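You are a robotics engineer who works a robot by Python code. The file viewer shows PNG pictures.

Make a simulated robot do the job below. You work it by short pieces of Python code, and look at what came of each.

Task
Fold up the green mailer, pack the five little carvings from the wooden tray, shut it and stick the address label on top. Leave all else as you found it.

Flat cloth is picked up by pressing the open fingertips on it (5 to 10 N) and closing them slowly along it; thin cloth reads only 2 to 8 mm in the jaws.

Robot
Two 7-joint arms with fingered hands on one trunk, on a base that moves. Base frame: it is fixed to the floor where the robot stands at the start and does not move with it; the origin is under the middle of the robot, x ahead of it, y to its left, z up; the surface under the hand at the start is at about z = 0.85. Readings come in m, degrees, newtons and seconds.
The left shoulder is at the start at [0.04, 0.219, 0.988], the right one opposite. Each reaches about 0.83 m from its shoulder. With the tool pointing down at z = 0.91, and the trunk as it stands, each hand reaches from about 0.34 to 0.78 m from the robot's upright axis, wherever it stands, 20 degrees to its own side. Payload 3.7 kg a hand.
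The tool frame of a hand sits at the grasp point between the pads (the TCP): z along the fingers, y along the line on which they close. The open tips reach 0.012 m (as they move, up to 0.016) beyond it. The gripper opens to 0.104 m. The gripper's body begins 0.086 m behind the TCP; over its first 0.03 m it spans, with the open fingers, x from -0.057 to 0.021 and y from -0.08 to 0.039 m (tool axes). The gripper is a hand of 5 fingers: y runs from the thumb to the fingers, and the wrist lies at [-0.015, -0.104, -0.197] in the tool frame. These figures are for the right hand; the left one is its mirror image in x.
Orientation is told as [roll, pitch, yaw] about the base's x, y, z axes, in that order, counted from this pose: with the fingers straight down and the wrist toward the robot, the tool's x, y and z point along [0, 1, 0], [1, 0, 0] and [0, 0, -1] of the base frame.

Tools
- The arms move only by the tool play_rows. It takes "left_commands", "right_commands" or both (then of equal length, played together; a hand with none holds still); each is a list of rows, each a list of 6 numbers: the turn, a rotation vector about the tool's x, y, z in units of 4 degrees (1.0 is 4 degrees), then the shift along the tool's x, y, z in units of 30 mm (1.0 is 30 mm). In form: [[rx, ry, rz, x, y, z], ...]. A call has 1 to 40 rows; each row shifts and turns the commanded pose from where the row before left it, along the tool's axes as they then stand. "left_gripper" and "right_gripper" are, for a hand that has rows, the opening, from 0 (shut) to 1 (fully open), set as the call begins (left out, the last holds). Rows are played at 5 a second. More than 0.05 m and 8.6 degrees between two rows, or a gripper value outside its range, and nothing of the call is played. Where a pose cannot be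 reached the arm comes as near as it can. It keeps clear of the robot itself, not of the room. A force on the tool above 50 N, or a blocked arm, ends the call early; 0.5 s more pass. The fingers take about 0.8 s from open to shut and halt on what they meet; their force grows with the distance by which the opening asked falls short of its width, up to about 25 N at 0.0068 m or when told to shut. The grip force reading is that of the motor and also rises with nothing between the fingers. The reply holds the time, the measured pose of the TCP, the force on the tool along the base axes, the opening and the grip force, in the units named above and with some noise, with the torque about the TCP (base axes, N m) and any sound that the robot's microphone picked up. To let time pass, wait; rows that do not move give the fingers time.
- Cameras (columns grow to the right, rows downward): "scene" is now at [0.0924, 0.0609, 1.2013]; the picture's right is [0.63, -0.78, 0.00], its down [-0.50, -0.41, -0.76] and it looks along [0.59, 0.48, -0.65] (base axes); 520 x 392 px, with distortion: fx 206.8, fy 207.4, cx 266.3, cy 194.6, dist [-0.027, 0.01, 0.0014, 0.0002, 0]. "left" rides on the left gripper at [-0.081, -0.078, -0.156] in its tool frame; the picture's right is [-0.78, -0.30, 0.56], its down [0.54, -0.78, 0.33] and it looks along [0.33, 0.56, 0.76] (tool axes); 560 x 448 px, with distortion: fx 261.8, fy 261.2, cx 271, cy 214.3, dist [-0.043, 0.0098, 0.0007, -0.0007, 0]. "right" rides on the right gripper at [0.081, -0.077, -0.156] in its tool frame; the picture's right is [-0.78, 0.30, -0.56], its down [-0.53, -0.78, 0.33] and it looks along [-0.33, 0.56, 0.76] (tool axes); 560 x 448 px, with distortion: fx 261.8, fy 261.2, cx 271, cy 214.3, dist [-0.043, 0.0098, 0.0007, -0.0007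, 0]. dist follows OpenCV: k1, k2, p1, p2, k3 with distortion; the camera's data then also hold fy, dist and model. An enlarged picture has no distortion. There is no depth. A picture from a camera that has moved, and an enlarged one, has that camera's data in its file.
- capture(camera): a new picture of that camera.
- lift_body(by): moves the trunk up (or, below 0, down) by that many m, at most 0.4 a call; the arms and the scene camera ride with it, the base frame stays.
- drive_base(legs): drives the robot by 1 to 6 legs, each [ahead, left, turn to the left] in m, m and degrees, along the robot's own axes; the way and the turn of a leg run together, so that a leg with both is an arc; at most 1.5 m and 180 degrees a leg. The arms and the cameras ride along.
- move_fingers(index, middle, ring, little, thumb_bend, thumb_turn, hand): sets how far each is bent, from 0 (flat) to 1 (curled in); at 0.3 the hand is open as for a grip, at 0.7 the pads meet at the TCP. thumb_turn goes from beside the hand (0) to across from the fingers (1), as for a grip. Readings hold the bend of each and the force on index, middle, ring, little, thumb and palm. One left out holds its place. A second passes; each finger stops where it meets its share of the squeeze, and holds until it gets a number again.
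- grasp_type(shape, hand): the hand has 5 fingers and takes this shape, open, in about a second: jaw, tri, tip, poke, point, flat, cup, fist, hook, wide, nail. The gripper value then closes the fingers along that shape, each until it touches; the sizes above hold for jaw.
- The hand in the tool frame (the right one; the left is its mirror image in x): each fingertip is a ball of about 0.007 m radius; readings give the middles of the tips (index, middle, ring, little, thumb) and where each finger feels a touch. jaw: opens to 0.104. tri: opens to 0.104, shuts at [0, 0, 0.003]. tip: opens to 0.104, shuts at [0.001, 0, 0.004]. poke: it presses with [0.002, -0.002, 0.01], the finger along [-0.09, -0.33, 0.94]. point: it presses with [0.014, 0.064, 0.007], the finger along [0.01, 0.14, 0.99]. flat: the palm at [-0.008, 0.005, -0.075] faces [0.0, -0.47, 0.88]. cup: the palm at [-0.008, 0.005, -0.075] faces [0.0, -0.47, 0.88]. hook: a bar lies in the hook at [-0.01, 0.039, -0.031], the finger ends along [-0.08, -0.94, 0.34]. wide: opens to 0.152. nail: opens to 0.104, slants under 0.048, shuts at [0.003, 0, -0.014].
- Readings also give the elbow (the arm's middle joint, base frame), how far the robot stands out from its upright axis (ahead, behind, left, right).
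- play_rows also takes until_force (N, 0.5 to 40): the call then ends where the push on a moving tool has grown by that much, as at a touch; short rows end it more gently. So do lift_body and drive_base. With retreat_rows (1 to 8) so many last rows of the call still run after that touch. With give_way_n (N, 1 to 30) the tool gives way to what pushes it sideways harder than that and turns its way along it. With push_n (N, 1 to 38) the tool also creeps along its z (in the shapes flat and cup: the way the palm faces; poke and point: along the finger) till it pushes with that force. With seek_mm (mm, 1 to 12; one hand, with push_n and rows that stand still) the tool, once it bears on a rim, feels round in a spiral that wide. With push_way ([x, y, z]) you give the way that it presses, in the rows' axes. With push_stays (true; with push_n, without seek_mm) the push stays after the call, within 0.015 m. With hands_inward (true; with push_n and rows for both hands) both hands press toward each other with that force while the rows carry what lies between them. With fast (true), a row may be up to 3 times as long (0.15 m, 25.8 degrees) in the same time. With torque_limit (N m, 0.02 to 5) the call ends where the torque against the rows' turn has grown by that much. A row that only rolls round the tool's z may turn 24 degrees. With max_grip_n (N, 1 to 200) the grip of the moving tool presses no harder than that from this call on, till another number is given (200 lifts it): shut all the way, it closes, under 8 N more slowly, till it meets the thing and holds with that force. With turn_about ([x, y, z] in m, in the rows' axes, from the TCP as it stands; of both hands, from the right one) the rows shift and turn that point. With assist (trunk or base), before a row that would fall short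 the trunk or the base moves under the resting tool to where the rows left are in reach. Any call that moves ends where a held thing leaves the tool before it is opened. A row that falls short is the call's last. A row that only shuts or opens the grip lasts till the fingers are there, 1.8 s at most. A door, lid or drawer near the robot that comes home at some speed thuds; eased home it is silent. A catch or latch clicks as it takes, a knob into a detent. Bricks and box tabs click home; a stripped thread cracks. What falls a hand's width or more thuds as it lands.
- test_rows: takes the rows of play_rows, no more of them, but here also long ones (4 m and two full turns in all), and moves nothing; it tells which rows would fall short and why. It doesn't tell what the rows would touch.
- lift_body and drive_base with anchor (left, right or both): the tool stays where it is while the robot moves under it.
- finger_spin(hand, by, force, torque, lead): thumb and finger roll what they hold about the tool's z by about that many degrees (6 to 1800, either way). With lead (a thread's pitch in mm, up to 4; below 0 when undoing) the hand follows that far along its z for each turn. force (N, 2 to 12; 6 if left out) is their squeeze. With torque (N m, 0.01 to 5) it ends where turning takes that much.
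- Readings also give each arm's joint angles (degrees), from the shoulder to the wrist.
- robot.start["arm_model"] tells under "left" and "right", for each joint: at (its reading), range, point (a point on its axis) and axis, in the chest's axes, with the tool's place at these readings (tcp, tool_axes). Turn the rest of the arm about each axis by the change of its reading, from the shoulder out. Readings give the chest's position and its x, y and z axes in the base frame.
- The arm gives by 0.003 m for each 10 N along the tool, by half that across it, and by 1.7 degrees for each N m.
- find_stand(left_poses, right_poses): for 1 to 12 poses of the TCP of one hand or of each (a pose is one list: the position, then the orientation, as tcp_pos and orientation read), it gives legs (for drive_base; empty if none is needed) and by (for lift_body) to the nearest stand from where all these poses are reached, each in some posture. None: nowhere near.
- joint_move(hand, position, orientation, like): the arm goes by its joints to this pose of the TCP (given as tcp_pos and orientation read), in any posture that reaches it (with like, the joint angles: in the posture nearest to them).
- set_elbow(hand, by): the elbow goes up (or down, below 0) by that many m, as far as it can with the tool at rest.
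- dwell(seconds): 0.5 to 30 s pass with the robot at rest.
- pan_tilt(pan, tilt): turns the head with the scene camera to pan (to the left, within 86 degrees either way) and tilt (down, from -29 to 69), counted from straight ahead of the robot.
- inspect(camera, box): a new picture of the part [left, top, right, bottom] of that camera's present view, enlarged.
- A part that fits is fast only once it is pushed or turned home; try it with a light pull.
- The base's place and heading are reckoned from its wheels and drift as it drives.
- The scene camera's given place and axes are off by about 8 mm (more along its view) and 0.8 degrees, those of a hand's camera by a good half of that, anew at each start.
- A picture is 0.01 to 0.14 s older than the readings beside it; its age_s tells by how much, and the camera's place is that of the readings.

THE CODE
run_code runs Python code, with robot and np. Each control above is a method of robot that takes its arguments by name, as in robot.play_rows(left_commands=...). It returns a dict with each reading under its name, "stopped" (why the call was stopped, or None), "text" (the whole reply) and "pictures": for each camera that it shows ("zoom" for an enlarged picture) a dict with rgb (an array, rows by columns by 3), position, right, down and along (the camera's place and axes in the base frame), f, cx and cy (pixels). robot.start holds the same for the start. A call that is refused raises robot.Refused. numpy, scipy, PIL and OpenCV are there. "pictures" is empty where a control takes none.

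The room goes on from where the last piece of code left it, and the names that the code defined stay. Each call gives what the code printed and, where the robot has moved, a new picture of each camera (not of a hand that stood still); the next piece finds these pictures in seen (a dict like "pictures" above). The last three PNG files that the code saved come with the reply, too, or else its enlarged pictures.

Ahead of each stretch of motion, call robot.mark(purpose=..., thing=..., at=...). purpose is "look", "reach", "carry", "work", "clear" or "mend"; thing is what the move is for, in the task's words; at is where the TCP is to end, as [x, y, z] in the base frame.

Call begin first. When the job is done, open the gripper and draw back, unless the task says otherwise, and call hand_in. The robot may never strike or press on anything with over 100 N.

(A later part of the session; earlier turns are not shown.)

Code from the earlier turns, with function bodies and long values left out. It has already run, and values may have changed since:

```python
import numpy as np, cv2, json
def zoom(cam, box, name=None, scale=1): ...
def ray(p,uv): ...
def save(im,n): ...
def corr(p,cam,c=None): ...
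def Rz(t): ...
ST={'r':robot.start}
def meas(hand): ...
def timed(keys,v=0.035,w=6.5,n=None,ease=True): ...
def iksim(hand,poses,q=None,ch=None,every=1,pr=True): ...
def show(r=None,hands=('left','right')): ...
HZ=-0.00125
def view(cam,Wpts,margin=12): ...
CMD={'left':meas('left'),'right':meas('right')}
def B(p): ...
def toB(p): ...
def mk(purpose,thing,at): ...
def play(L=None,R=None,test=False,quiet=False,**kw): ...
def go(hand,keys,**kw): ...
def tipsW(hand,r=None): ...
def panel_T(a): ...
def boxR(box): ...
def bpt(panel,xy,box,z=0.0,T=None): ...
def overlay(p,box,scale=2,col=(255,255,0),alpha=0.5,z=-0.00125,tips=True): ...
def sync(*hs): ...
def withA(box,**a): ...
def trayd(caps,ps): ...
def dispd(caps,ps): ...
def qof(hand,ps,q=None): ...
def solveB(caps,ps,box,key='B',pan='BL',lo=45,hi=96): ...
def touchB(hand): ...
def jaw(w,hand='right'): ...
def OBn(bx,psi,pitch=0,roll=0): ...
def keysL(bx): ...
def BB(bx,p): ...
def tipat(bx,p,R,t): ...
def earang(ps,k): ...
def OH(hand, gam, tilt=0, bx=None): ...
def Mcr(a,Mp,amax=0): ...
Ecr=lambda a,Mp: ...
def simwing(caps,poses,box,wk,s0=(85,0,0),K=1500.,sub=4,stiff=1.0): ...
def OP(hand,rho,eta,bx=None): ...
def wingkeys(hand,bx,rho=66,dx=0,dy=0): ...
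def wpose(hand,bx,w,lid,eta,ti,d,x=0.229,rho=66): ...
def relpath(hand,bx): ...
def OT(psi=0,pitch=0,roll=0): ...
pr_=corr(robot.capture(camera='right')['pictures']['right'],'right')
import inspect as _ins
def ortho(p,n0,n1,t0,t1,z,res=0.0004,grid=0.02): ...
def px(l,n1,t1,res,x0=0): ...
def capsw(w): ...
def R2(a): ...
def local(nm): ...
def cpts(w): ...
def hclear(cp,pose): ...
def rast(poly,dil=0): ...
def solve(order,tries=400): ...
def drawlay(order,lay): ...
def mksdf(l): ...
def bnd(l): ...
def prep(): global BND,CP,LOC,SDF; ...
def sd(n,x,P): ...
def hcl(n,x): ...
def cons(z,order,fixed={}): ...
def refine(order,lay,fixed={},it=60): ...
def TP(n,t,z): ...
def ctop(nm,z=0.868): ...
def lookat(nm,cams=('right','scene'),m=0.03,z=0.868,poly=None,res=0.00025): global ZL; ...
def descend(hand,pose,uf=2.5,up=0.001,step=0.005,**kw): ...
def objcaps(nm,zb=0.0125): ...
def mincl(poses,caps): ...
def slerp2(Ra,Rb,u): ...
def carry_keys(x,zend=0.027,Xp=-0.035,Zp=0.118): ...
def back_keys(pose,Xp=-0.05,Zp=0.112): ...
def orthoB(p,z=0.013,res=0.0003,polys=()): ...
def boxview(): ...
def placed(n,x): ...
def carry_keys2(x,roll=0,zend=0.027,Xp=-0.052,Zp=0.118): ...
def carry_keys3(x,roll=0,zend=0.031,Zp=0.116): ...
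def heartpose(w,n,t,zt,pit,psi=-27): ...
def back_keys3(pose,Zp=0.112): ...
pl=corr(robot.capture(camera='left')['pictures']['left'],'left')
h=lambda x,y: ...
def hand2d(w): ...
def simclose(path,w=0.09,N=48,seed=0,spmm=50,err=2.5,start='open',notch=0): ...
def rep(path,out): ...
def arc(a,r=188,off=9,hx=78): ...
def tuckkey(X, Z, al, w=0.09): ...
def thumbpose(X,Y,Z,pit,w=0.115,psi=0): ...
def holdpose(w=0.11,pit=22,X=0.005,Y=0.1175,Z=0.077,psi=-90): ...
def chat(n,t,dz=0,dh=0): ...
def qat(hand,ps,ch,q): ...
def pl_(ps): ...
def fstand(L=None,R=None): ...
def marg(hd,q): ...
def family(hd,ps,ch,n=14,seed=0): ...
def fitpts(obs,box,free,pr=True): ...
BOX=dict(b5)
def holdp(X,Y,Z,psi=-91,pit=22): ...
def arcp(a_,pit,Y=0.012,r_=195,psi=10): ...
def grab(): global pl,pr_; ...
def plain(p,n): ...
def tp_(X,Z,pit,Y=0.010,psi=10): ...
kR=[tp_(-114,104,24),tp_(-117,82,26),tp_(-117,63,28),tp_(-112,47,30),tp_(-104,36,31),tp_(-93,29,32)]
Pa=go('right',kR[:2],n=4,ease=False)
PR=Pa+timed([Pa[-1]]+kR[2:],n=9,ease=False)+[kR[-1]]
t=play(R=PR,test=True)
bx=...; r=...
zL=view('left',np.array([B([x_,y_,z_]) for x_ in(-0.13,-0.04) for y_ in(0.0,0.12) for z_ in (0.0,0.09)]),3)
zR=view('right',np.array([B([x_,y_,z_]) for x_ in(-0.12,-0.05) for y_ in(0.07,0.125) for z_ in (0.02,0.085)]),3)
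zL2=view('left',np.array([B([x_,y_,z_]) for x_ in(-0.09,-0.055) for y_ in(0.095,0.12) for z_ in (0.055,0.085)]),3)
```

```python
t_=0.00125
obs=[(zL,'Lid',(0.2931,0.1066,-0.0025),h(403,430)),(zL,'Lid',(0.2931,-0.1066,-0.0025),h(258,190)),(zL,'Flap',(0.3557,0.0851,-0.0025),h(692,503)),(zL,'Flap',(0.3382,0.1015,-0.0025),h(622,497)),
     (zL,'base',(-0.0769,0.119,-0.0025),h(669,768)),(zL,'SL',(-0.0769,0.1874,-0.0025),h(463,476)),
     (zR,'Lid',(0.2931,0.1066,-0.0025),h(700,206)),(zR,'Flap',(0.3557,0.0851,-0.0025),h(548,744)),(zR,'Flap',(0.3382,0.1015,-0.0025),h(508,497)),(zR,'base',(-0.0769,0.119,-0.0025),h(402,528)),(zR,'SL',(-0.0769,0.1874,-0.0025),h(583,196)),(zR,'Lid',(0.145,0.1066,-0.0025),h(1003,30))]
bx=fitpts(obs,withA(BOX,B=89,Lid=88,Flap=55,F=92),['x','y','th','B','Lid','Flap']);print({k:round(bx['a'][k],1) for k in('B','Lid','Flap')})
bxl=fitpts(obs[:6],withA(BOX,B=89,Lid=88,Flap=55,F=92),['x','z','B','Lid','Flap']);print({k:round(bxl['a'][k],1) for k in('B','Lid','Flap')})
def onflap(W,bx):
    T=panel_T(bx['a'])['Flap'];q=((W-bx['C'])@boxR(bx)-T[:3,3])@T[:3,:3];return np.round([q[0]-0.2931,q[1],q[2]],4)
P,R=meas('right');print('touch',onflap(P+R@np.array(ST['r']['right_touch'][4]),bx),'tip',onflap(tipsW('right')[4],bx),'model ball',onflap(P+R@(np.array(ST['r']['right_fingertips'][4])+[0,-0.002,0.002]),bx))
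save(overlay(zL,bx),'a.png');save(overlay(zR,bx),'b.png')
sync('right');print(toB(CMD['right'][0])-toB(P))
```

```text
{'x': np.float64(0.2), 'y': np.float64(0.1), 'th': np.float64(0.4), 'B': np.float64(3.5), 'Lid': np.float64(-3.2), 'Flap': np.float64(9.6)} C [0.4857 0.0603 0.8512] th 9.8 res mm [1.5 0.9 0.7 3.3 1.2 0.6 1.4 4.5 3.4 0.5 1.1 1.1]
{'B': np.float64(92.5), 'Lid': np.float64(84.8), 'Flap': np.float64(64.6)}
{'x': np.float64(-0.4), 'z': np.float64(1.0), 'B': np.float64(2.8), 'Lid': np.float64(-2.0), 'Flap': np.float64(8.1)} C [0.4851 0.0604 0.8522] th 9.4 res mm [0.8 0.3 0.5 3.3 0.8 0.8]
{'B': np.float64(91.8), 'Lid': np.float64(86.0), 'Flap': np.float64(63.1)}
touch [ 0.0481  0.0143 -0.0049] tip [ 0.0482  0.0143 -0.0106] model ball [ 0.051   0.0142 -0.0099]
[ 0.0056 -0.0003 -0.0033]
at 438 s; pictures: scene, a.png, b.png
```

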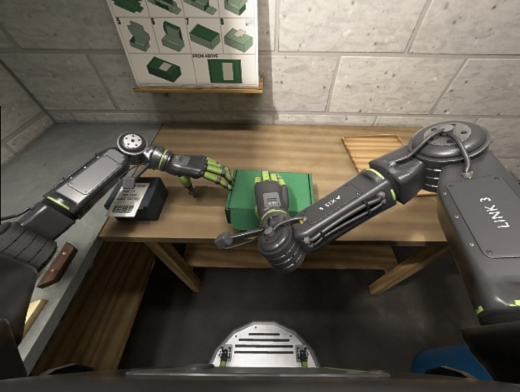

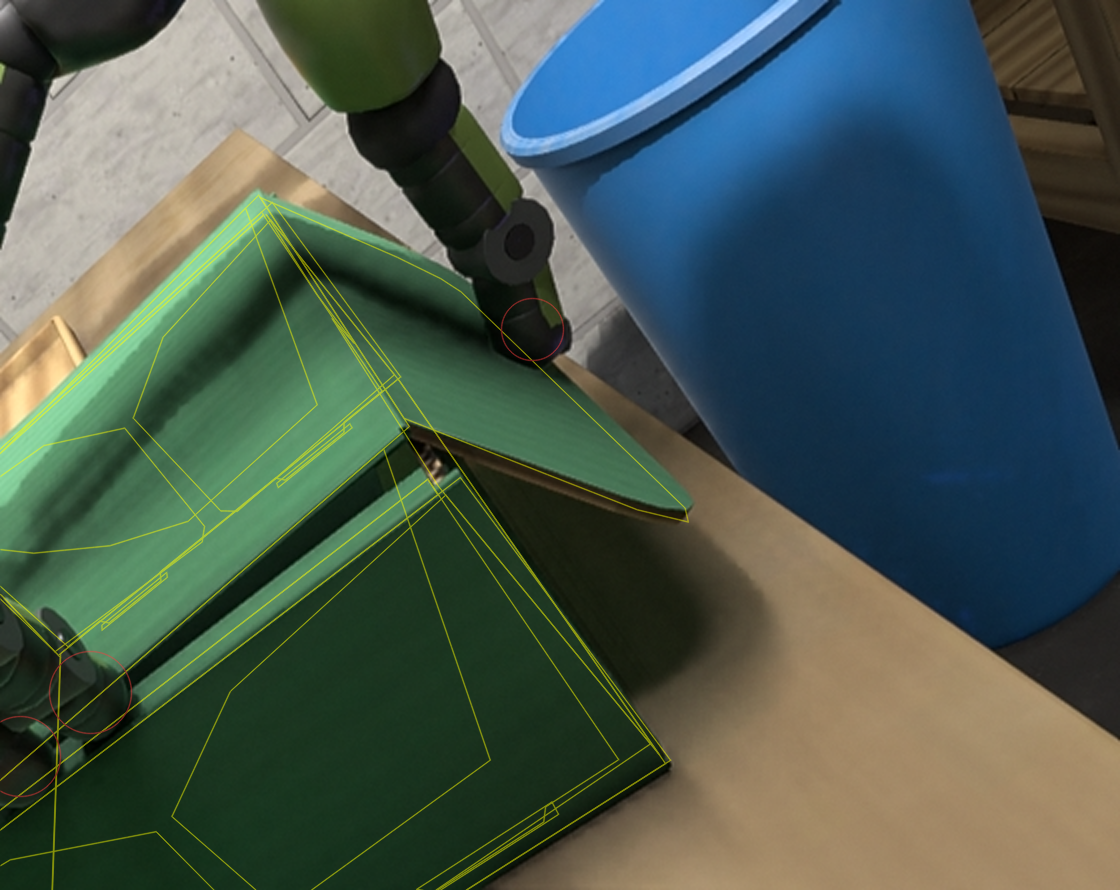

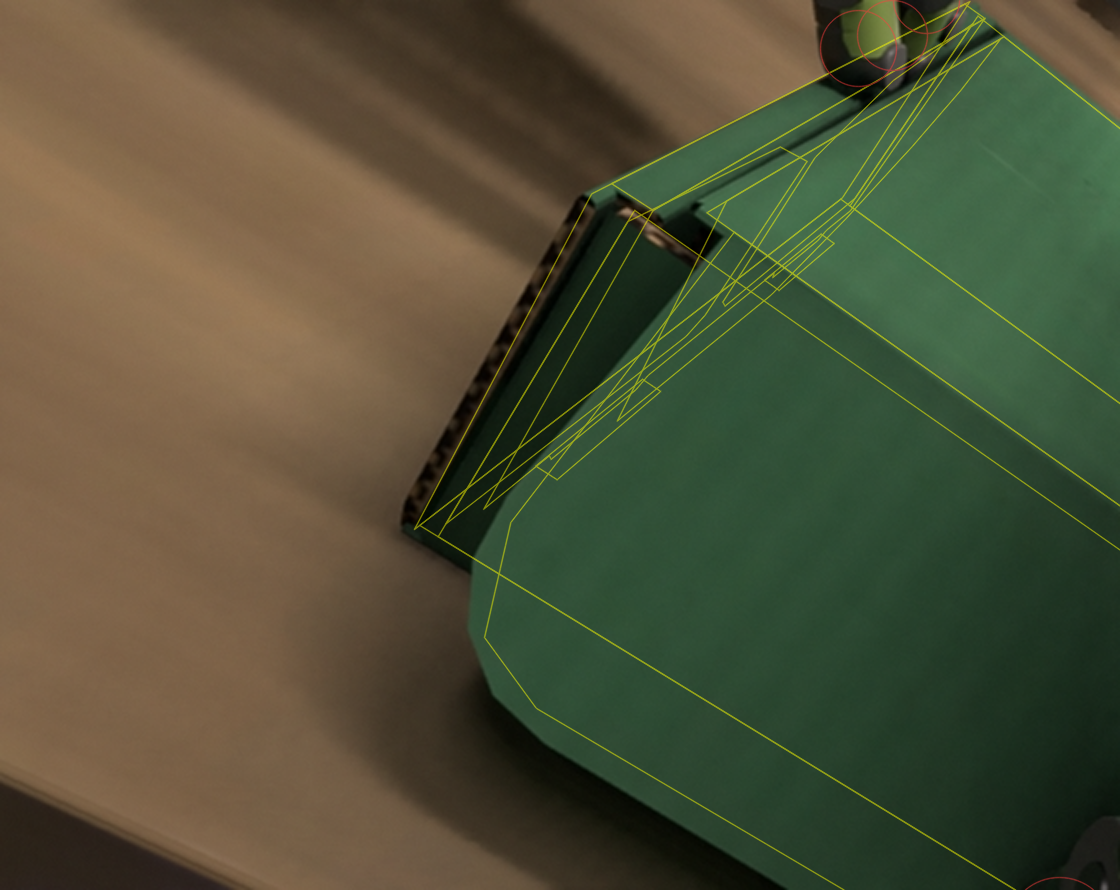

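```python
kA=[tp_(-93,34,32),tp_(-91,39,32),tp_(-89,41,32)]
PA=go('right',kA,n=4,ease=False)
mk('work','mailer front flap',kA[-1][0])
r=play(R=PA);show(r,['left'])
print(np.round(toB(tipsW('right')),4),touchB('right'))
zL=view('left',np.array([B([x_,y_,z_]) for x_ in(-0.13,-0.04) for y_ in(0.0,0.12) for z_ in (0.0,0.09)]),3);save(overlay(zL,withA(BOX,B=91,Lid=85,Flap=73,F=92)),'a.png')
```

```text
right off target 0.0034 m 1.0 deg
t 439.6 stopped: None
  right tcp [0.4226, 0.1819, 0.9249] ori [-0.7, -32.8, 19.7] F [-5.0, -1.9, 0.1] w 0.1171 fing [0.0, 0.0, 0.0, 0.0, 4.4, 0.1] q [91.9, 13.8, -120.5, 125.4, 9.5, -97.0, 119.7]
  >> right joints allow a turn about the tool's z of: [50.0, -210.0]
t 439.6 stopped: None
  left tcp [0.4302, 0.3396, 0.9022] ori [0.7, -24.5, -80.4] F [2.4, 0.8, 18.3] w 0.1098 fing [2.2, 16.4, 0.0, 0.1, 0.0, 0.1] q [53.7, 44.1, -53.0, 76.0, 122.4, -73.6, -78.3]
  >> right joints allow a turn about the tool's z of: [50.0, -210.0]
[[ 0.018   0.0353  0.1077]
 [ 0.0226  0.0178  0.1082]
 [ 0.0233  0.0015  0.1117]
 [ 0.0125 -0.0165  0.1271]
 [-0.0923  0.0061  0.0393]] [None, None, None, None, [-0.0879, 0.0066, 0.0358]]
at 440 s; pictures: scene, right, a.png
```

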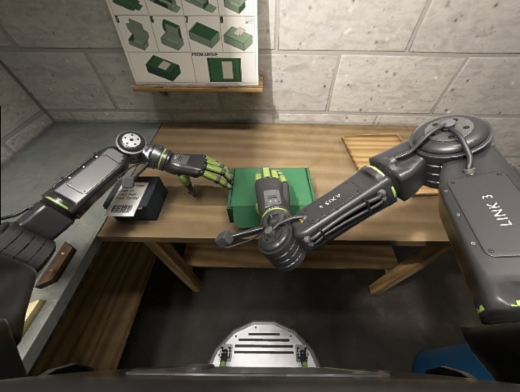

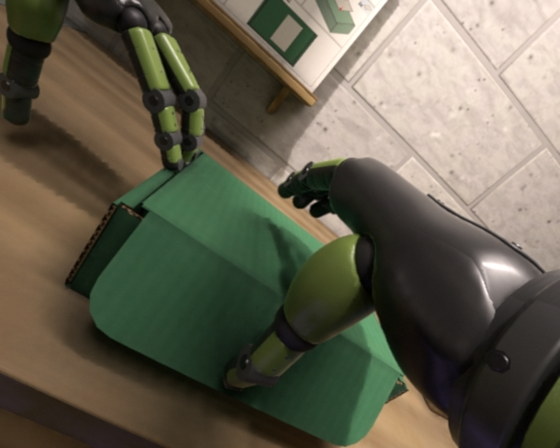

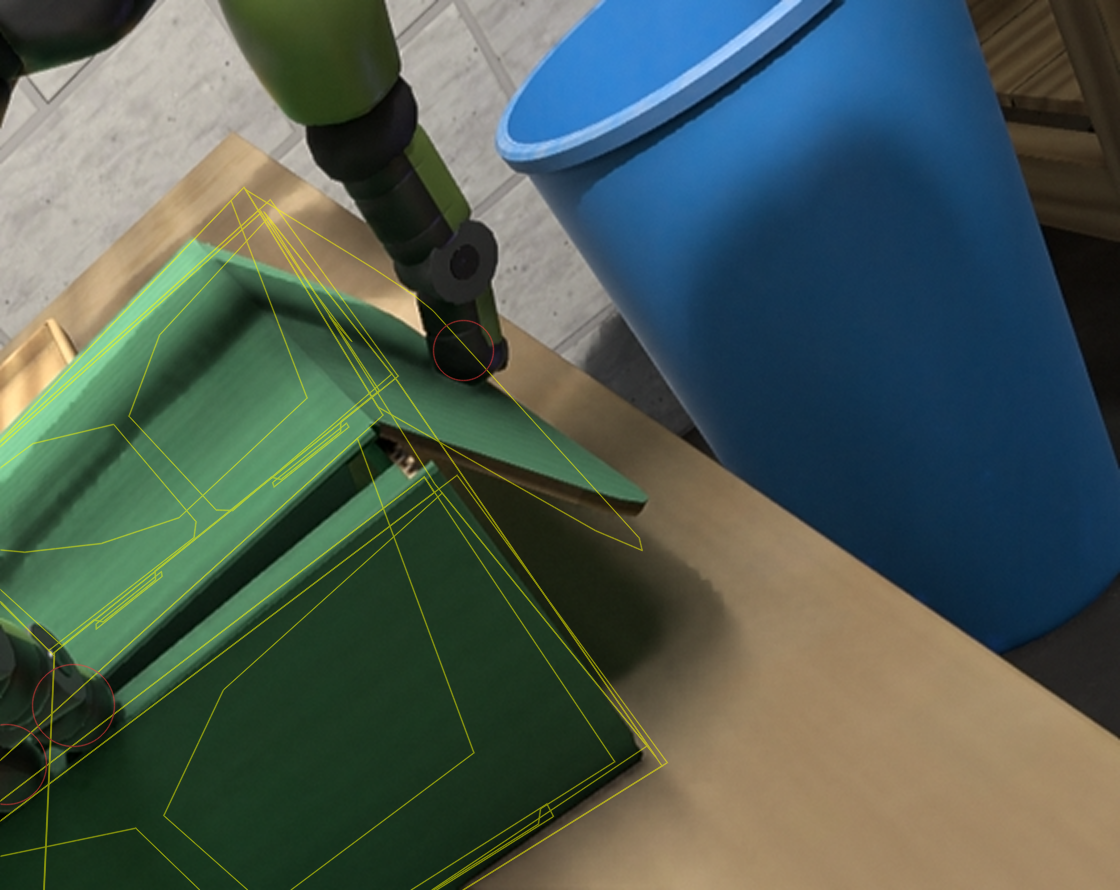

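```python
grab();plain(pr_,'b.png')
zS=view('scene',np.array([B([x_,y_,z_]) for x_ in(-0.13,0.1) for y_ in(-0.13,0.13) for z_ in (0.0,0.08)]),3);plain(zS,'a.png')
```

```text
at 440 s; pictures: b.png, a.png
```

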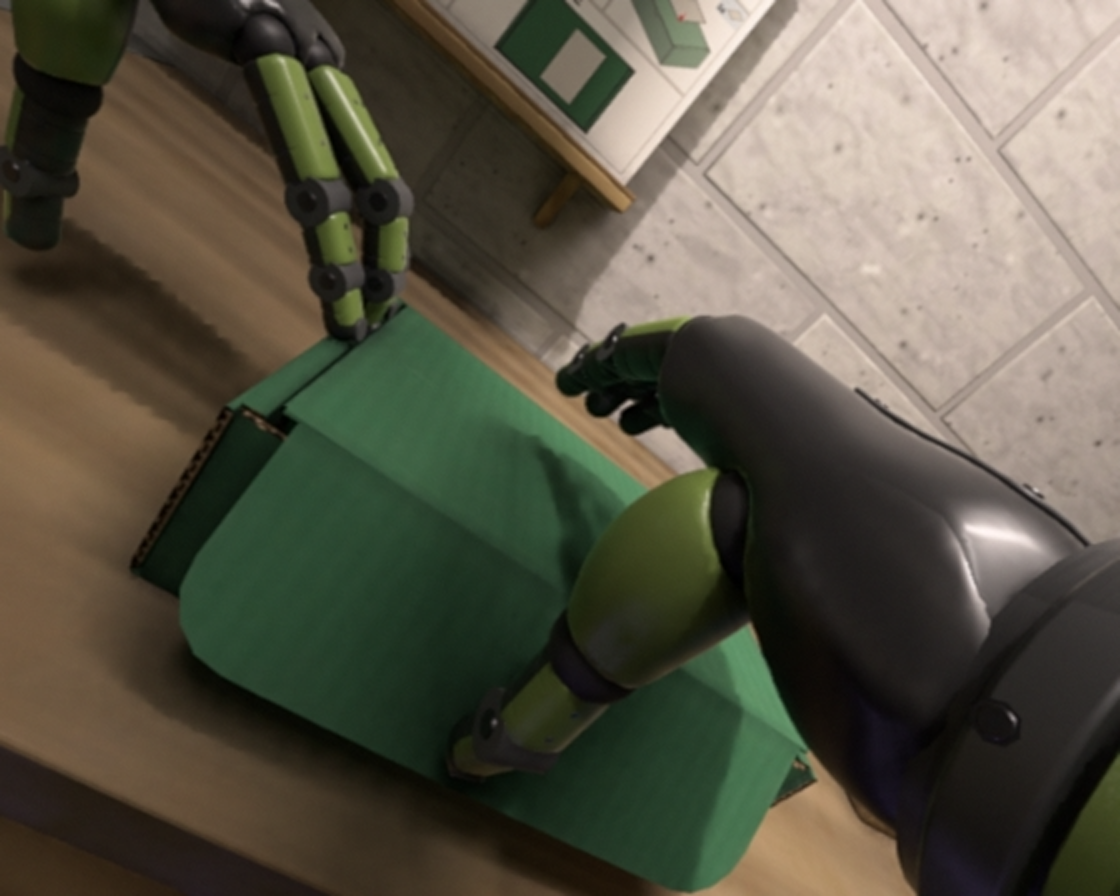

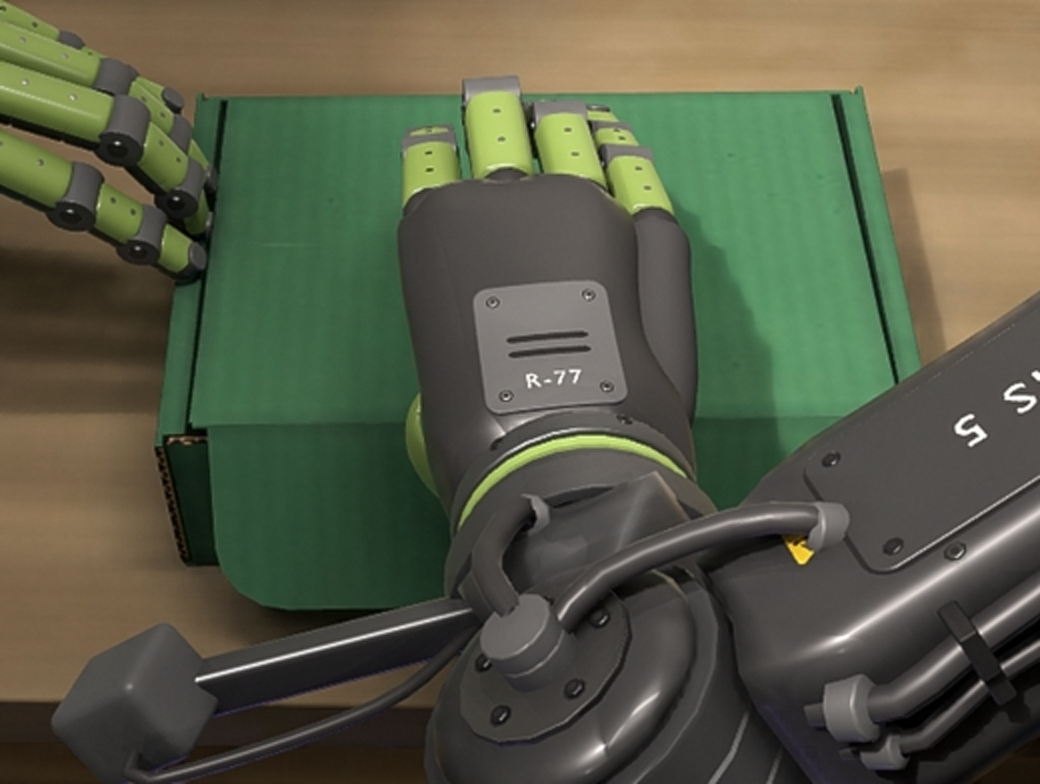

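```python
o_=-0.0025
obs=[(zS,'Lid',(0.2931,0.1066,o_),h(190,424)),(zS,'Lid',(0.145,0.1066,o_),h(228,97)),(zS,'Lid',(0.145,-0.1066,o_),h(832,92)),(zS,'SL',(-0.0769,0.1874,o_),h(155,446)),(zS,'base',(-0.0769,0.119,o_),h(182,564)),(zS,'SR',(0.0769,-0.1874,o_),h(863,88)),(zS,'SL',(0.0769,0.1874,o_),h(198,95)),
     (zL,'Lid',(0.2931,0.1066,o_),h(372,428)),(zL,'Lid',(0.2931,-0.1066,o_),h(192,238)),(zL,'Flap',(0.3557,0.0851,o_),h(647,497)),(zL,'base',(-0.0769,0.119,o_),h(641,757)),(zL,'SL',(-0.0769,0.1874,o_),h(436,468)),
     (pr_,'Lid',(0.2931,0.1066,o_),h(285,408)),(pr_,'Lid',(0.2931,-0.1066,o_),h(808,750)),(pr_,'base',(-0.0769,0.119,o_),h(130,570)),(pr_,'Flap',(0.3557,0.0851,o_),h(225,680))]
bx=fitpts(obs,withA(BOX,B=91,Lid=86,Flap=63,F=92),['x','y','th','B','Lid','Flap']);print({k:round(bx['a'][k],1) for k in('B','Lid','Flap')})
BOX=dict(bx);RB=Rz(BOX['th'])
print(np.round(toB(tipsW('left')),4),np.round(toB(tipsW('right')[4]),4),onflap(tipsW('right')[4],bx))
sync('right');print(toB(CMD['right'][0]+CMD['right'][1]@hand2d(0.115)[2]))
kB=[tp_(-110,44,31,0.014,6),tp_(-118,70,28,0.02,6),tp_(-120,104,23,0.028,6),tp_(-134,128,17,0.036,6),tp_(-142,128,12,0.04,6)]
PB=go('right',kB,v=0.012,w=4);print(len(PB));t=play(R=PB,test=True);iksim('right',PB,every=4)
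```

```text
{'x': np.float64(11.9), 'y': np.float64(2.8), 'th': np.float64(4.8), 'B': np.float64(1.0), 'Lid': np.float64(-0.6), 'Flap': np.float64(-0.3)} C [0.4977 0.0603 0.8512] th 14.2 res mm [2.4 3.  1.  0.2 2.7 0.3 0.3 0.6 0.8 0.2 1.2 0.9 0.9 1.5 0.1 6.4]
{'B': np.float64(92.0), 'Lid': np.float64(85.4), 'Flap': np.float64(62.7)}
[[-0.009   0.1174  0.076 ]
 [ 0.0078  0.1153  0.0746]
 [ 0.0247  0.1155  0.0793]
 [ 0.0394  0.1247  0.095 ]
 [ 0.006   0.2302  0.024 ]] [-0.1037  0.014   0.0393] [ 0.0451  0.014  -0.0089]
[-0.0994  0.0172  0.0397]
10
TEST 10 rows: every row is in reach
right fingertips at the last pose, as now bent (base frame): [[0.442, 0.225, 1.007], [0.449, 0.21, 1.006], [0.454, 0.194, 1.01], [0.452, 0.177, 1.028], [0.322, 0.172, 0.98]]
0 [  85.   18. -113.  126.    6.  -97.  111.] err 0.000 elbow [ 0.39 -0.14  1.13]
4 [  72.   20.  -89.  129.   11. -102.   89.] err 0.000 elbow [ 0.37 -0.15  1.07]
8 [  77.   16.  -80.  125.   31. -106.   86.] err 0.000 elbow [ 0.38 -0.12  1.1 ]
9 [  79.   16.  -81.  124.   34. -105.   88.] err 0.000 elbow [ 0.38 -0.12  1.11]
at 440 s; pictures: scene
```

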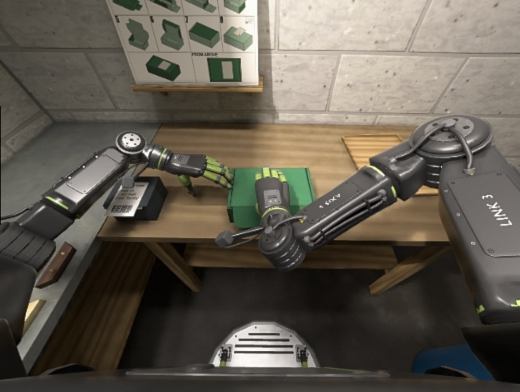

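```python
mk('reach','mailer front flap edge',kB[-1][0])
r=play(R=PB);show(r,['left'])
print(np.round(toB(tipsW('right')),4),touchB('right'))
grab();plain(pl,'a.png');plain(pr_,'b.png')
```

```text
right off target 0.0035 m 0.5 deg
t 442.2 stopped: None
  right tcp [0.3843, 0.1968, 0.9902] ori [0.2, -12.4, 20.0] F [-0.3, -0.1, 0.1] w 0.1153 fing [0.0, 0.1, 0.0, 0.0, 0.0, 0.1] q [100.5, 15.6, -100.5, 125.1, 45.8, -90.3, 106.3]
  >> right joints allow a turn about the tool's z of: [80.0, -70.0]
t 442.2 stopped: None
  left tcp [0.4303, 0.3397, 0.902] ori [0.6, -24.6, -80.5] F [1.6, 0.9, 18.7] w 0.1108 fing [2.4, 16.2, 0.3, 0.0, 0.1, 0.1] q [53.6, 44.1, -53.0, 76.0, 122.5, -73.6, -78.4]
  >> right joints allow a turn about the tool's z of: [80.0, -70.0]
[[-0.0165  0.0589  0.1521]
 [-0.0131  0.0411  0.1518]
 [-0.0123  0.0249  0.1557]
 [-0.0182  0.0081  0.1746]
 [-0.141   0.0395  0.1259]] []
at 442 s; pictures: scene, right, a.png, b.png
```

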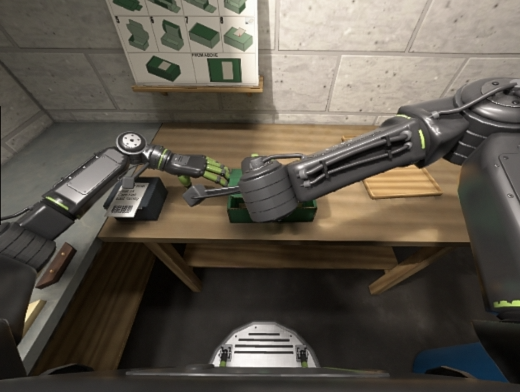

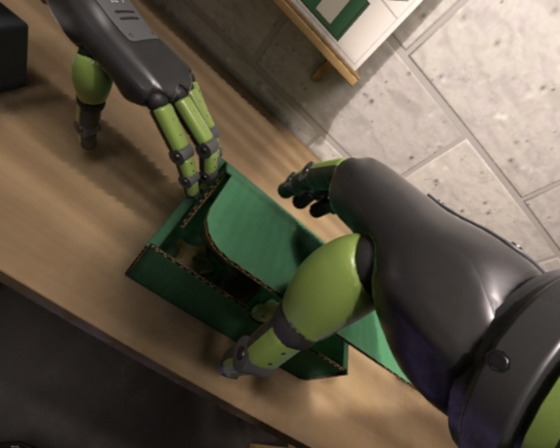

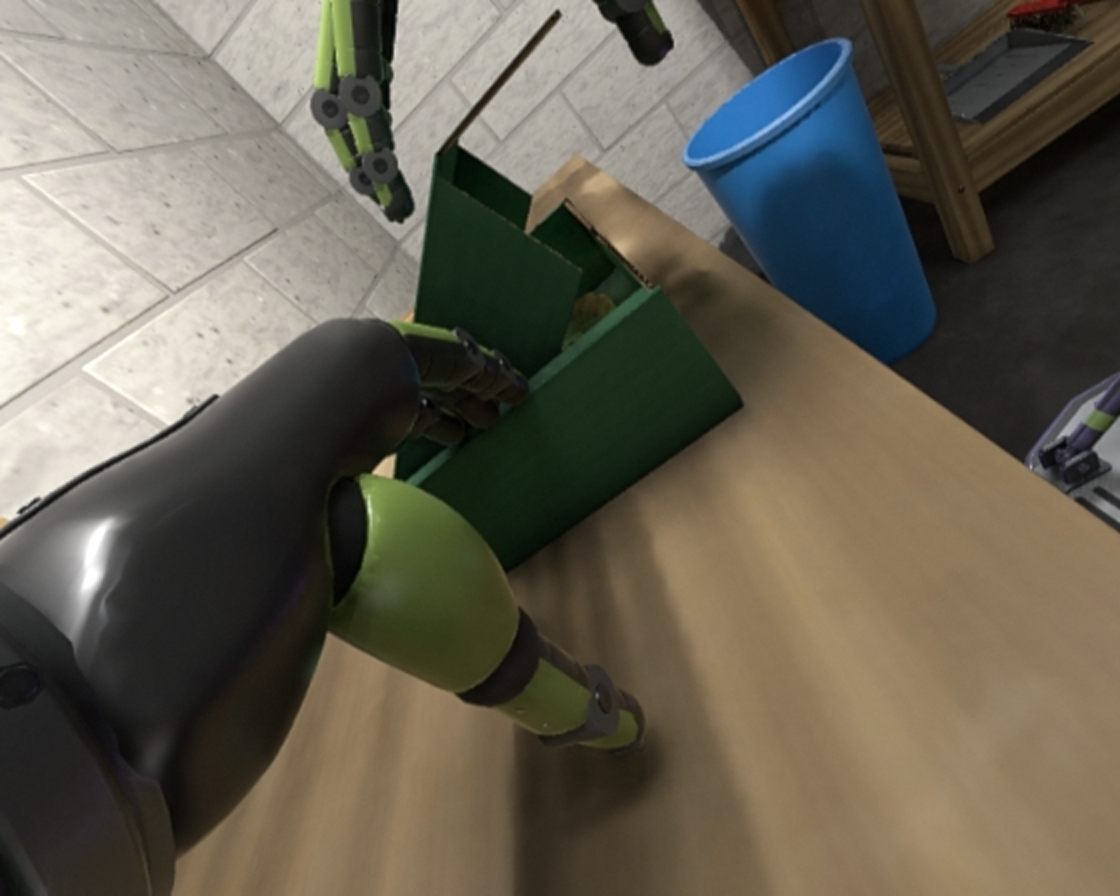

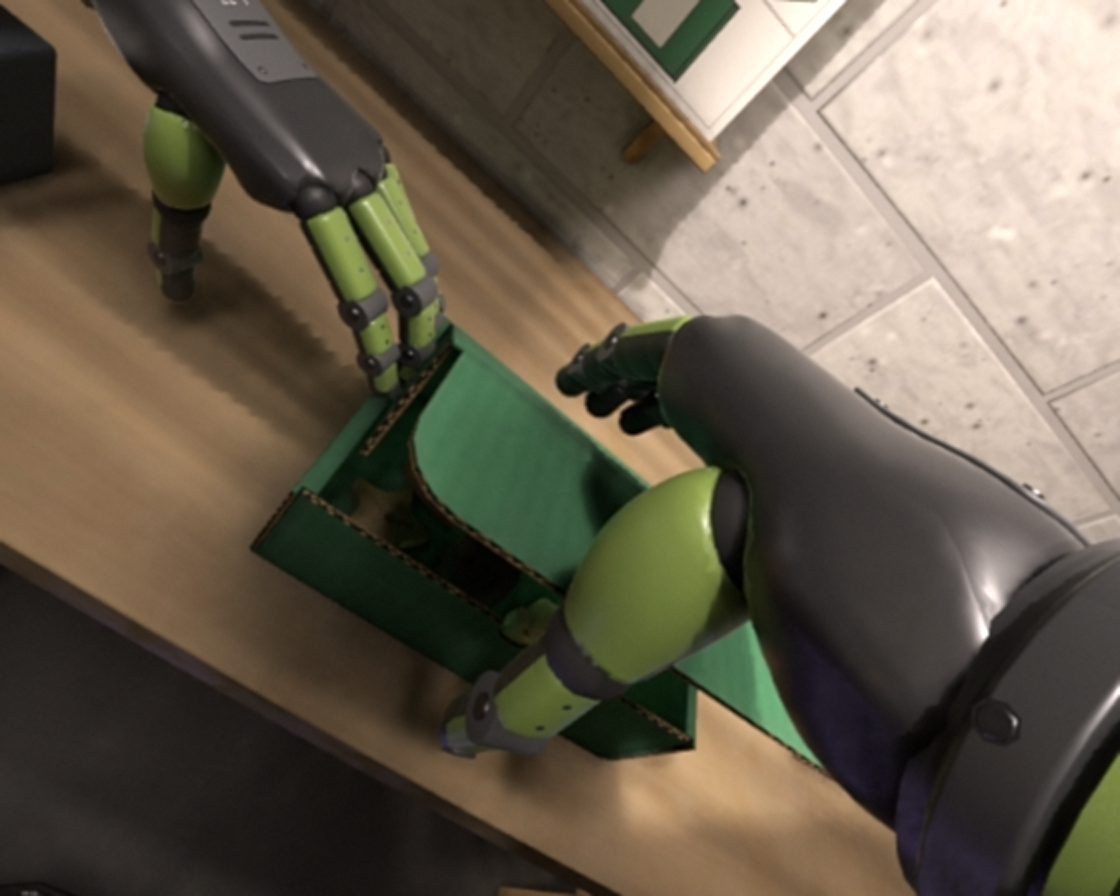

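```python
obs=[(pl,'Lid',(0.2931,0.1066,o_),h(436,155)),(pl,'WL',(0.2665,0.1671,o_),h(582,270)),(pl,'Flap',(0.3516,0.0953,HZ),h(558,13)),(pl,'base',(-0.0769,0.119,o_),h(744,404)),(pl,'SL',(-0.0769,0.1874,o_),h(660,288)),(pl,'F',(-0.1445,-0.1148),h(567,202)),
     (pr_,'Lid',(0.2931,0.1066,o_),h(452,340)),(pr_,'base',(-0.0769,0.119,o_),h(250,547)),(pr_,'F',(-0.1445,-0.1148),h(691,745)),(pr_,'WL',(0.2665,0.1671,HZ),h(362,452)),(pr_,'Flap',(0.3557,0.0851,HZ),h(436,502))]
bx=fitpts(obs,withA(BOX,B=85,Lid=56,Flap=35,F=87),['x','y','th','Lid','Flap']);print({k:round(bx['a'][k],1) for k in('B','Lid','Flap')})
BOX=dict(bx);RB=Rz(BOX['th'])
print('tip',toB(bpt('Flap',(0.3557,0.04),bx,HZ)),'crease',toB(bpt('Flap',(0.2931,0.04),bx,HZ)))
save(overlay(pl,bx),'a.png');save(overlay(pr_,bx),'b.png')
zt=zoom('left',[250,0,370,60]);zt=corr(zt,'left');plain(zt,'c.png')
```

```text
{'x': np.float64(-1.5), 'y': np.float64(1.0), 'th': np.float64(1.1), 'Lid': np.float64(5.6), 'Flap': np.float64(-7.0)} C [0.4965 0.0616 0.8512] th 15.3 res mm [5.4 7.  5.6 3.8 3.1 3.4 1.4 1.1 3.6 2.6 3.7]
{'B': 85, 'Lid': np.float64(61.6), 'Flap': np.float64(28.0)}
tip [-0.104   0.04    0.1551] crease [-0.0417  0.04    0.1492]
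at 442 s; pictures: a.png, b.png, c.png
```

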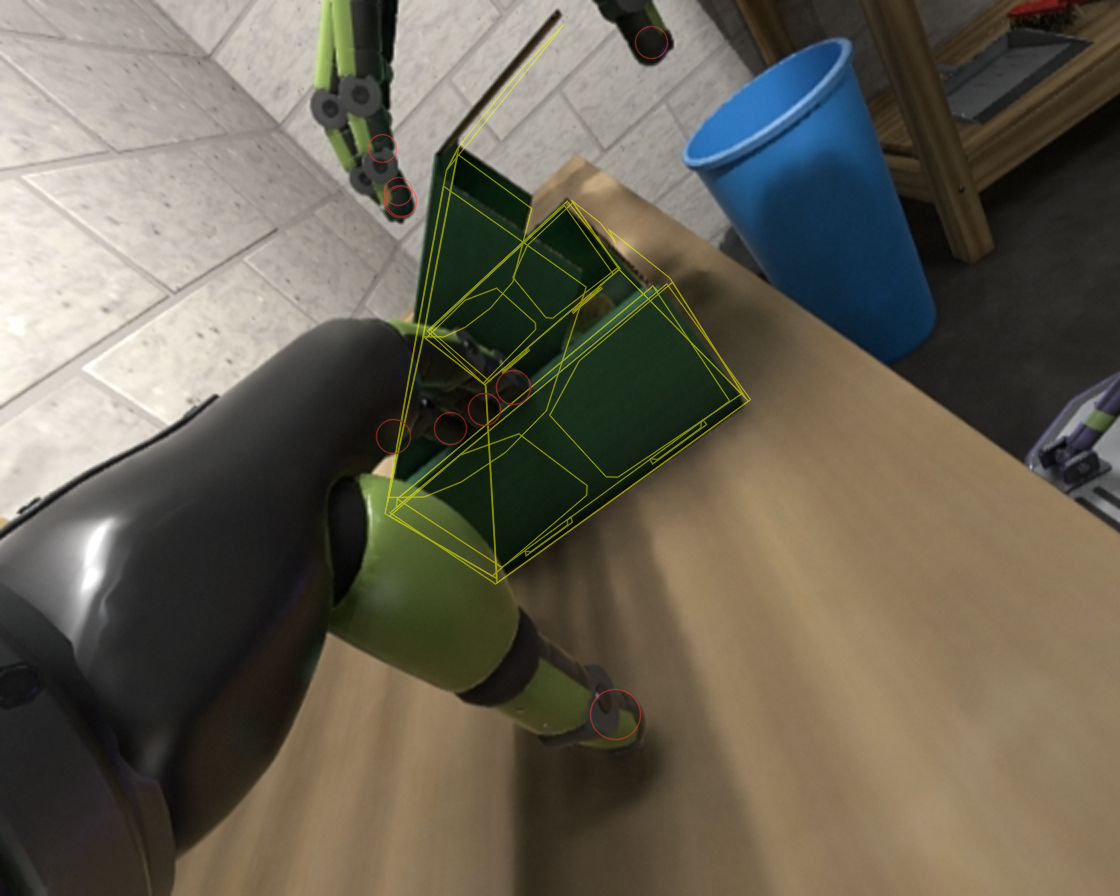

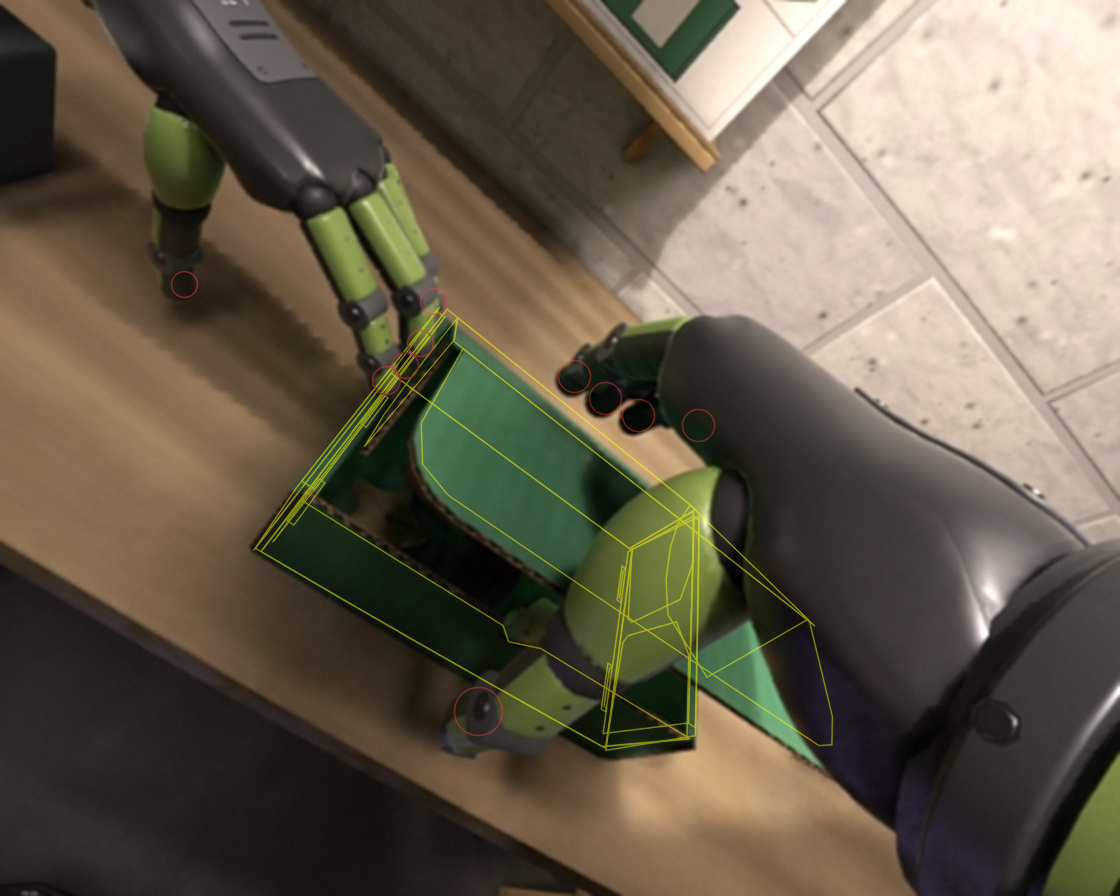

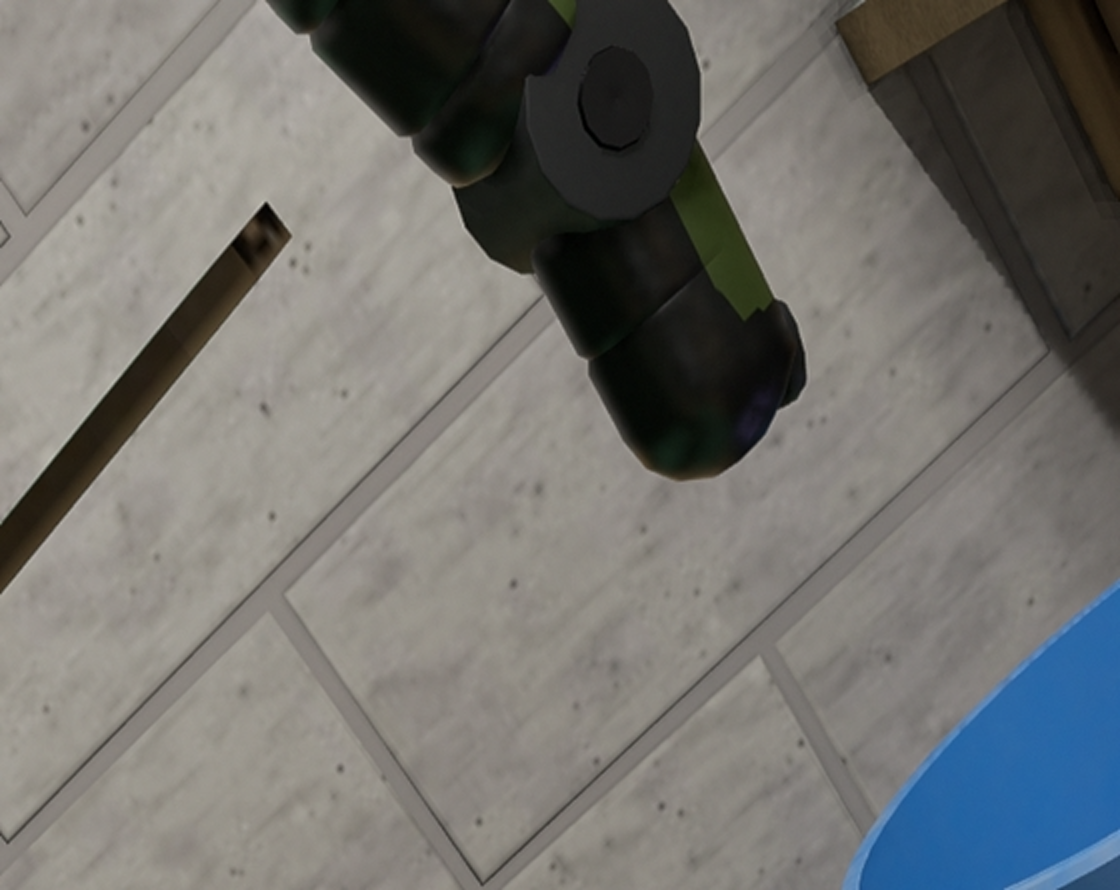

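```python
def onY(p,uv,Y):
    d=ray(p,uv)[0]@Rz(BOX['th']);o=toB(p['position']);return (o+d*(Y-o[1])/d[1])[[0,2]]*1000
obsL=obs[:6]
bl=fitpts(obsL,bx,['x','z','th','Lid','Flap']);print({k:round(bl['a'][k],1) for k in('B','Lid','Flap')})
TB=lambda W,b:np.round((W-b['C'])@Rz(b['th']),4)
print('left-cam fit: tip',TB(bpt('Flap',(0.3557,0.04),bl,HZ),bl),'crease',TB(bpt('Flap',(0.2931,0.04),bl,HZ),bl),'thumb',TB(tipsW('right')[4],bl))
print('tip corner',onY(zt,h(280,220),0.088))
prof=np.array([onY(zt,h(*u),0.04) for u in [(690,478),(625,450),(588,360),(535,262),(455,190),(412,140),(312,40),(806,370),(700,100)]]);print(np.round(prof,1))
br=fitpts(obs[6:],bx,['x','y','z','Lid','Flap']);print({k:round(br['a'][k],1) for k in('B','Lid','Flap')})
print('right-cam fit: tip',TB(bpt('Flap',(0.3557,0.04),br,HZ),br),'thumb',TB(tipsW('right')[4],br))
```

```text
{'x': np.float64(0.8), 'z': np.float64(2.9), 'th': np.float64(0.5), 'Lid': np.float64(-0.1), 'Flap': np.float64(-1.7)} C [0.4973 0.0614 0.8541] th 15.8 res mm [2.4 4.3 3.6 3.9 4.1 2.9]
{'B': 85, 'Lid': np.float64(61.5), 'Flap': np.float64(26.3)}
left-cam fit: tip [-0.1037  0.04    0.1573] crease [-0.0416  0.04    0.1494] thumb [-0.1395  0.0423  0.123 ]
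tip corner [-105.131   158.1905]
[[-133.5  118.9]
 [-129.9  124.8]
 [-131.1  132.7]
 [-131.5  141.7]
 [-128.8  150.5]
 [-127.9  155.8]
 [-125.2  166.7]
 [-146.8  118.6]
 [-149.9  141.3]]
{'x': np.float64(-1.8), 'y': np.float64(-0.0), 'z': np.float64(1.8), 'Lid': np.float64(0.7), 'Flap': np.float64(1.6)} C [0.4948 0.062  0.853 ] th 15.3 res mm [0.3 1.7 2.1 1.6 1. ]
{'B': 85, 'Lid': np.float64(62.3), 'Flap': np.float64(29.6)}
right-cam fit: tip [-0.1052  0.04    0.1512] thumb [-0.1373  0.0405  0.1241]
at 442 s; pictures: none, as the robot has not moved
```

```python
src=_ins.getsource(simclose).replace("lmax=np.zeros(N)+90","lmax=np.zeros(N)+108").replace("segs,balls,_=hand2d(w)","segs,balls,_=hand2d(w);segs[0]=(np.array([0.,0]),np.array([4.,-21]),8.);segs[1]=(np.array([4.,-21]),np.array([16.,-46]),8.5);balls[1]=(np.array([4.,-21]),8.)").replace("def simclose","def simclose2").replace("rf=U(0.42,0.58)","rf=U(0.44,0.52)")
exec(src)
for path2 in ([(-122,143,2),(-113,142,2),(-108,128,3),(-101,112,5),(-92,97,8),(-81,85,12),(-69,80,14)],):
    out=simclose2(path2,w=0.115,N=40,spmm=50,start=(35,29,63));rep(path2,out)
```

```text
-113 142   2 al   35[  35   36] phi   29[  29   32] d   73[  71   75] B 85 F 87 tipZ  160[ 156  162] dX  -21[ -22  -20] f [0. 0.] 1 
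-108 128   3 al   36[  36   37] phi   43[  37   48] d   76[  74   77] B 84 F 87 tipZ  148[ 143  152] dX  -20[ -21  -17] f [-2.6  1. ] 4 E1
-101 112   5 al   37[  36   37] phi   59[  55   64] d   79[  77   81] B 84 F 87 tipZ  131[ 127  136] dX  -14[ -16  -12] f [-3.7  1.2] 5 E1
 -92  97   8 al   36[  35   37] phi   75[  71   79] d   81[  78   84] B 84 F 87 tipZ  116[ 112  120] dX   -6[  -9   -3] f [-3.4  0.9] 5 E1
 -81  85  12 al   36[  34   36] phi   89[  85   92] d   82[  78   86] B 84 F 87 tipZ  104[ 100  108] dX    4[   2    7] f [-2.9  0.8] 4 E0 E1
 -69  80  14 al   36[  35   37] phi  101[  97  104] d   82[  78   86] B 84 F 87 tipZ   98[  94  103] dX   16[  13   19] f [-2.9  0.5] 4 E0 E1
at 442 s; pictures: none, as the robot has not moved
```

```python
sync('right');print(ST['r']['right_bend'],toB(CMD['right'][0]+CMD['right'][1]@hand2d(0.115)[2]))
kA=[tp_(-128,141,4,0.04,6),tp_(-114,142,2,0.04,6)]
kP=[tp_(X,Z,p_,0.04,6) for X,Z,p_ in [(-108,128,3),(-101,112,5),(-92,97,8),(-81,86,12),(-68,82,14)]]
Pa=go('right',kA,n=4,ease=False);PP=Pa+timed([Pa[-1]]+kP,n=11)+[kP[-1]]
t=play(R=PP,test=True);iksim('right',PP,every=3)
if 'every row' in t['text']:
    mk('work','mailer front flap',kP[-1][0])
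    r=play(R=PP);show(r,['left'])
    print(np.round(toB(tipsW('right')),4),touchB('right'))
    grab();zL=view('left',np.array([B([x_,y_,z_]) for x_ in(-0.11,0.03) for y_ in(0.0,0.12) for z_ in (0.04,0.17)]),3);plain(zL,'a.png');plain(pr_,'b.png')
```

```text
[0.28, 0.27, 0.27, 0.24, 0.16, 0.97] [-0.1404  0.0422  0.1273]
TEST 16 rows: every row is in reach
right fingertips at the last pose, as now bent (base frame): [[0.51, 0.244, 0.965], [0.518, 0.229, 0.964], [0.523, 0.214, 0.968], [0.521, 0.196, 0.987], [0.396, 0.193, 0.934]]
0 [ 99.  16. -97. 123.  49. -90. 102.] err 0.000 elbow [ 0.39 -0.13  1.22]
3 [ 97.  17. -93. 113.  57. -86.  90.] err 0.000 elbow [ 0.39 -0.13  1.2 ]
6 [ 93.  17. -93. 113.  51. -86.  89.] err 0.000 elbow [ 0.39 -0.13  1.18]
9 [ 87.  18. -93. 113.  41. -86.  89.] err 0.000 elbow [ 0.39 -0.13  1.15]
12 [ 82.  18. -91. 113.  32. -87.  88.] err 0.000 elbow [ 0.39 -0.14  1.12]
15 [ 78.  18. -87. 112.  28. -88.  84.] err 0.000 elbow [ 0.38 -0.14  1.1 ]
  right off target 0.0006 m 0.3 deg
t 445.9 stopped: None
  right tcp [0.454, 0.2166, 0.9493] ori [-0.3, -14.1, 21.5] F [-3.0, -0.9, -0.2] w 0.1157 fing [0.0, 0.1, 0.0, 0.0, 3.2, 0.0] q [95.1, 16.6, -105.2, 112.0, 36.9, -78.1, 99.0]
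  >> right joints allow a turn about the tool's z of: [100.0, -60.0]
t 445.9 stopped: None
  left tcp [0.4301, 0.34, 0.9021] ori [0.6, -24.6, -80.4] F [1.1, 1.5, 18.8] w 0.1082 fing [3.5, 16.3, 0.0, 0.0, 0.0, 0.1] q [53.6, 44.1, -53.0, 75.9, 122.5, -73.7, -78.4]
  >> right joints allow a turn about the tool's z of: [100.0, -60.0]
[[ 0.0575  0.0601  0.113 ]
 [ 0.061   0.0423  0.1129]
 [ 0.0618  0.0261  0.1169]
 [ 0.0554  0.0094  0.1357]
 [-0.065   0.0398  0.0839]] [None, None, None, None, [-0.0607, 0.0404, 0.1067]]
at 446 s; pictures: scene, right, a.png, b.png
```

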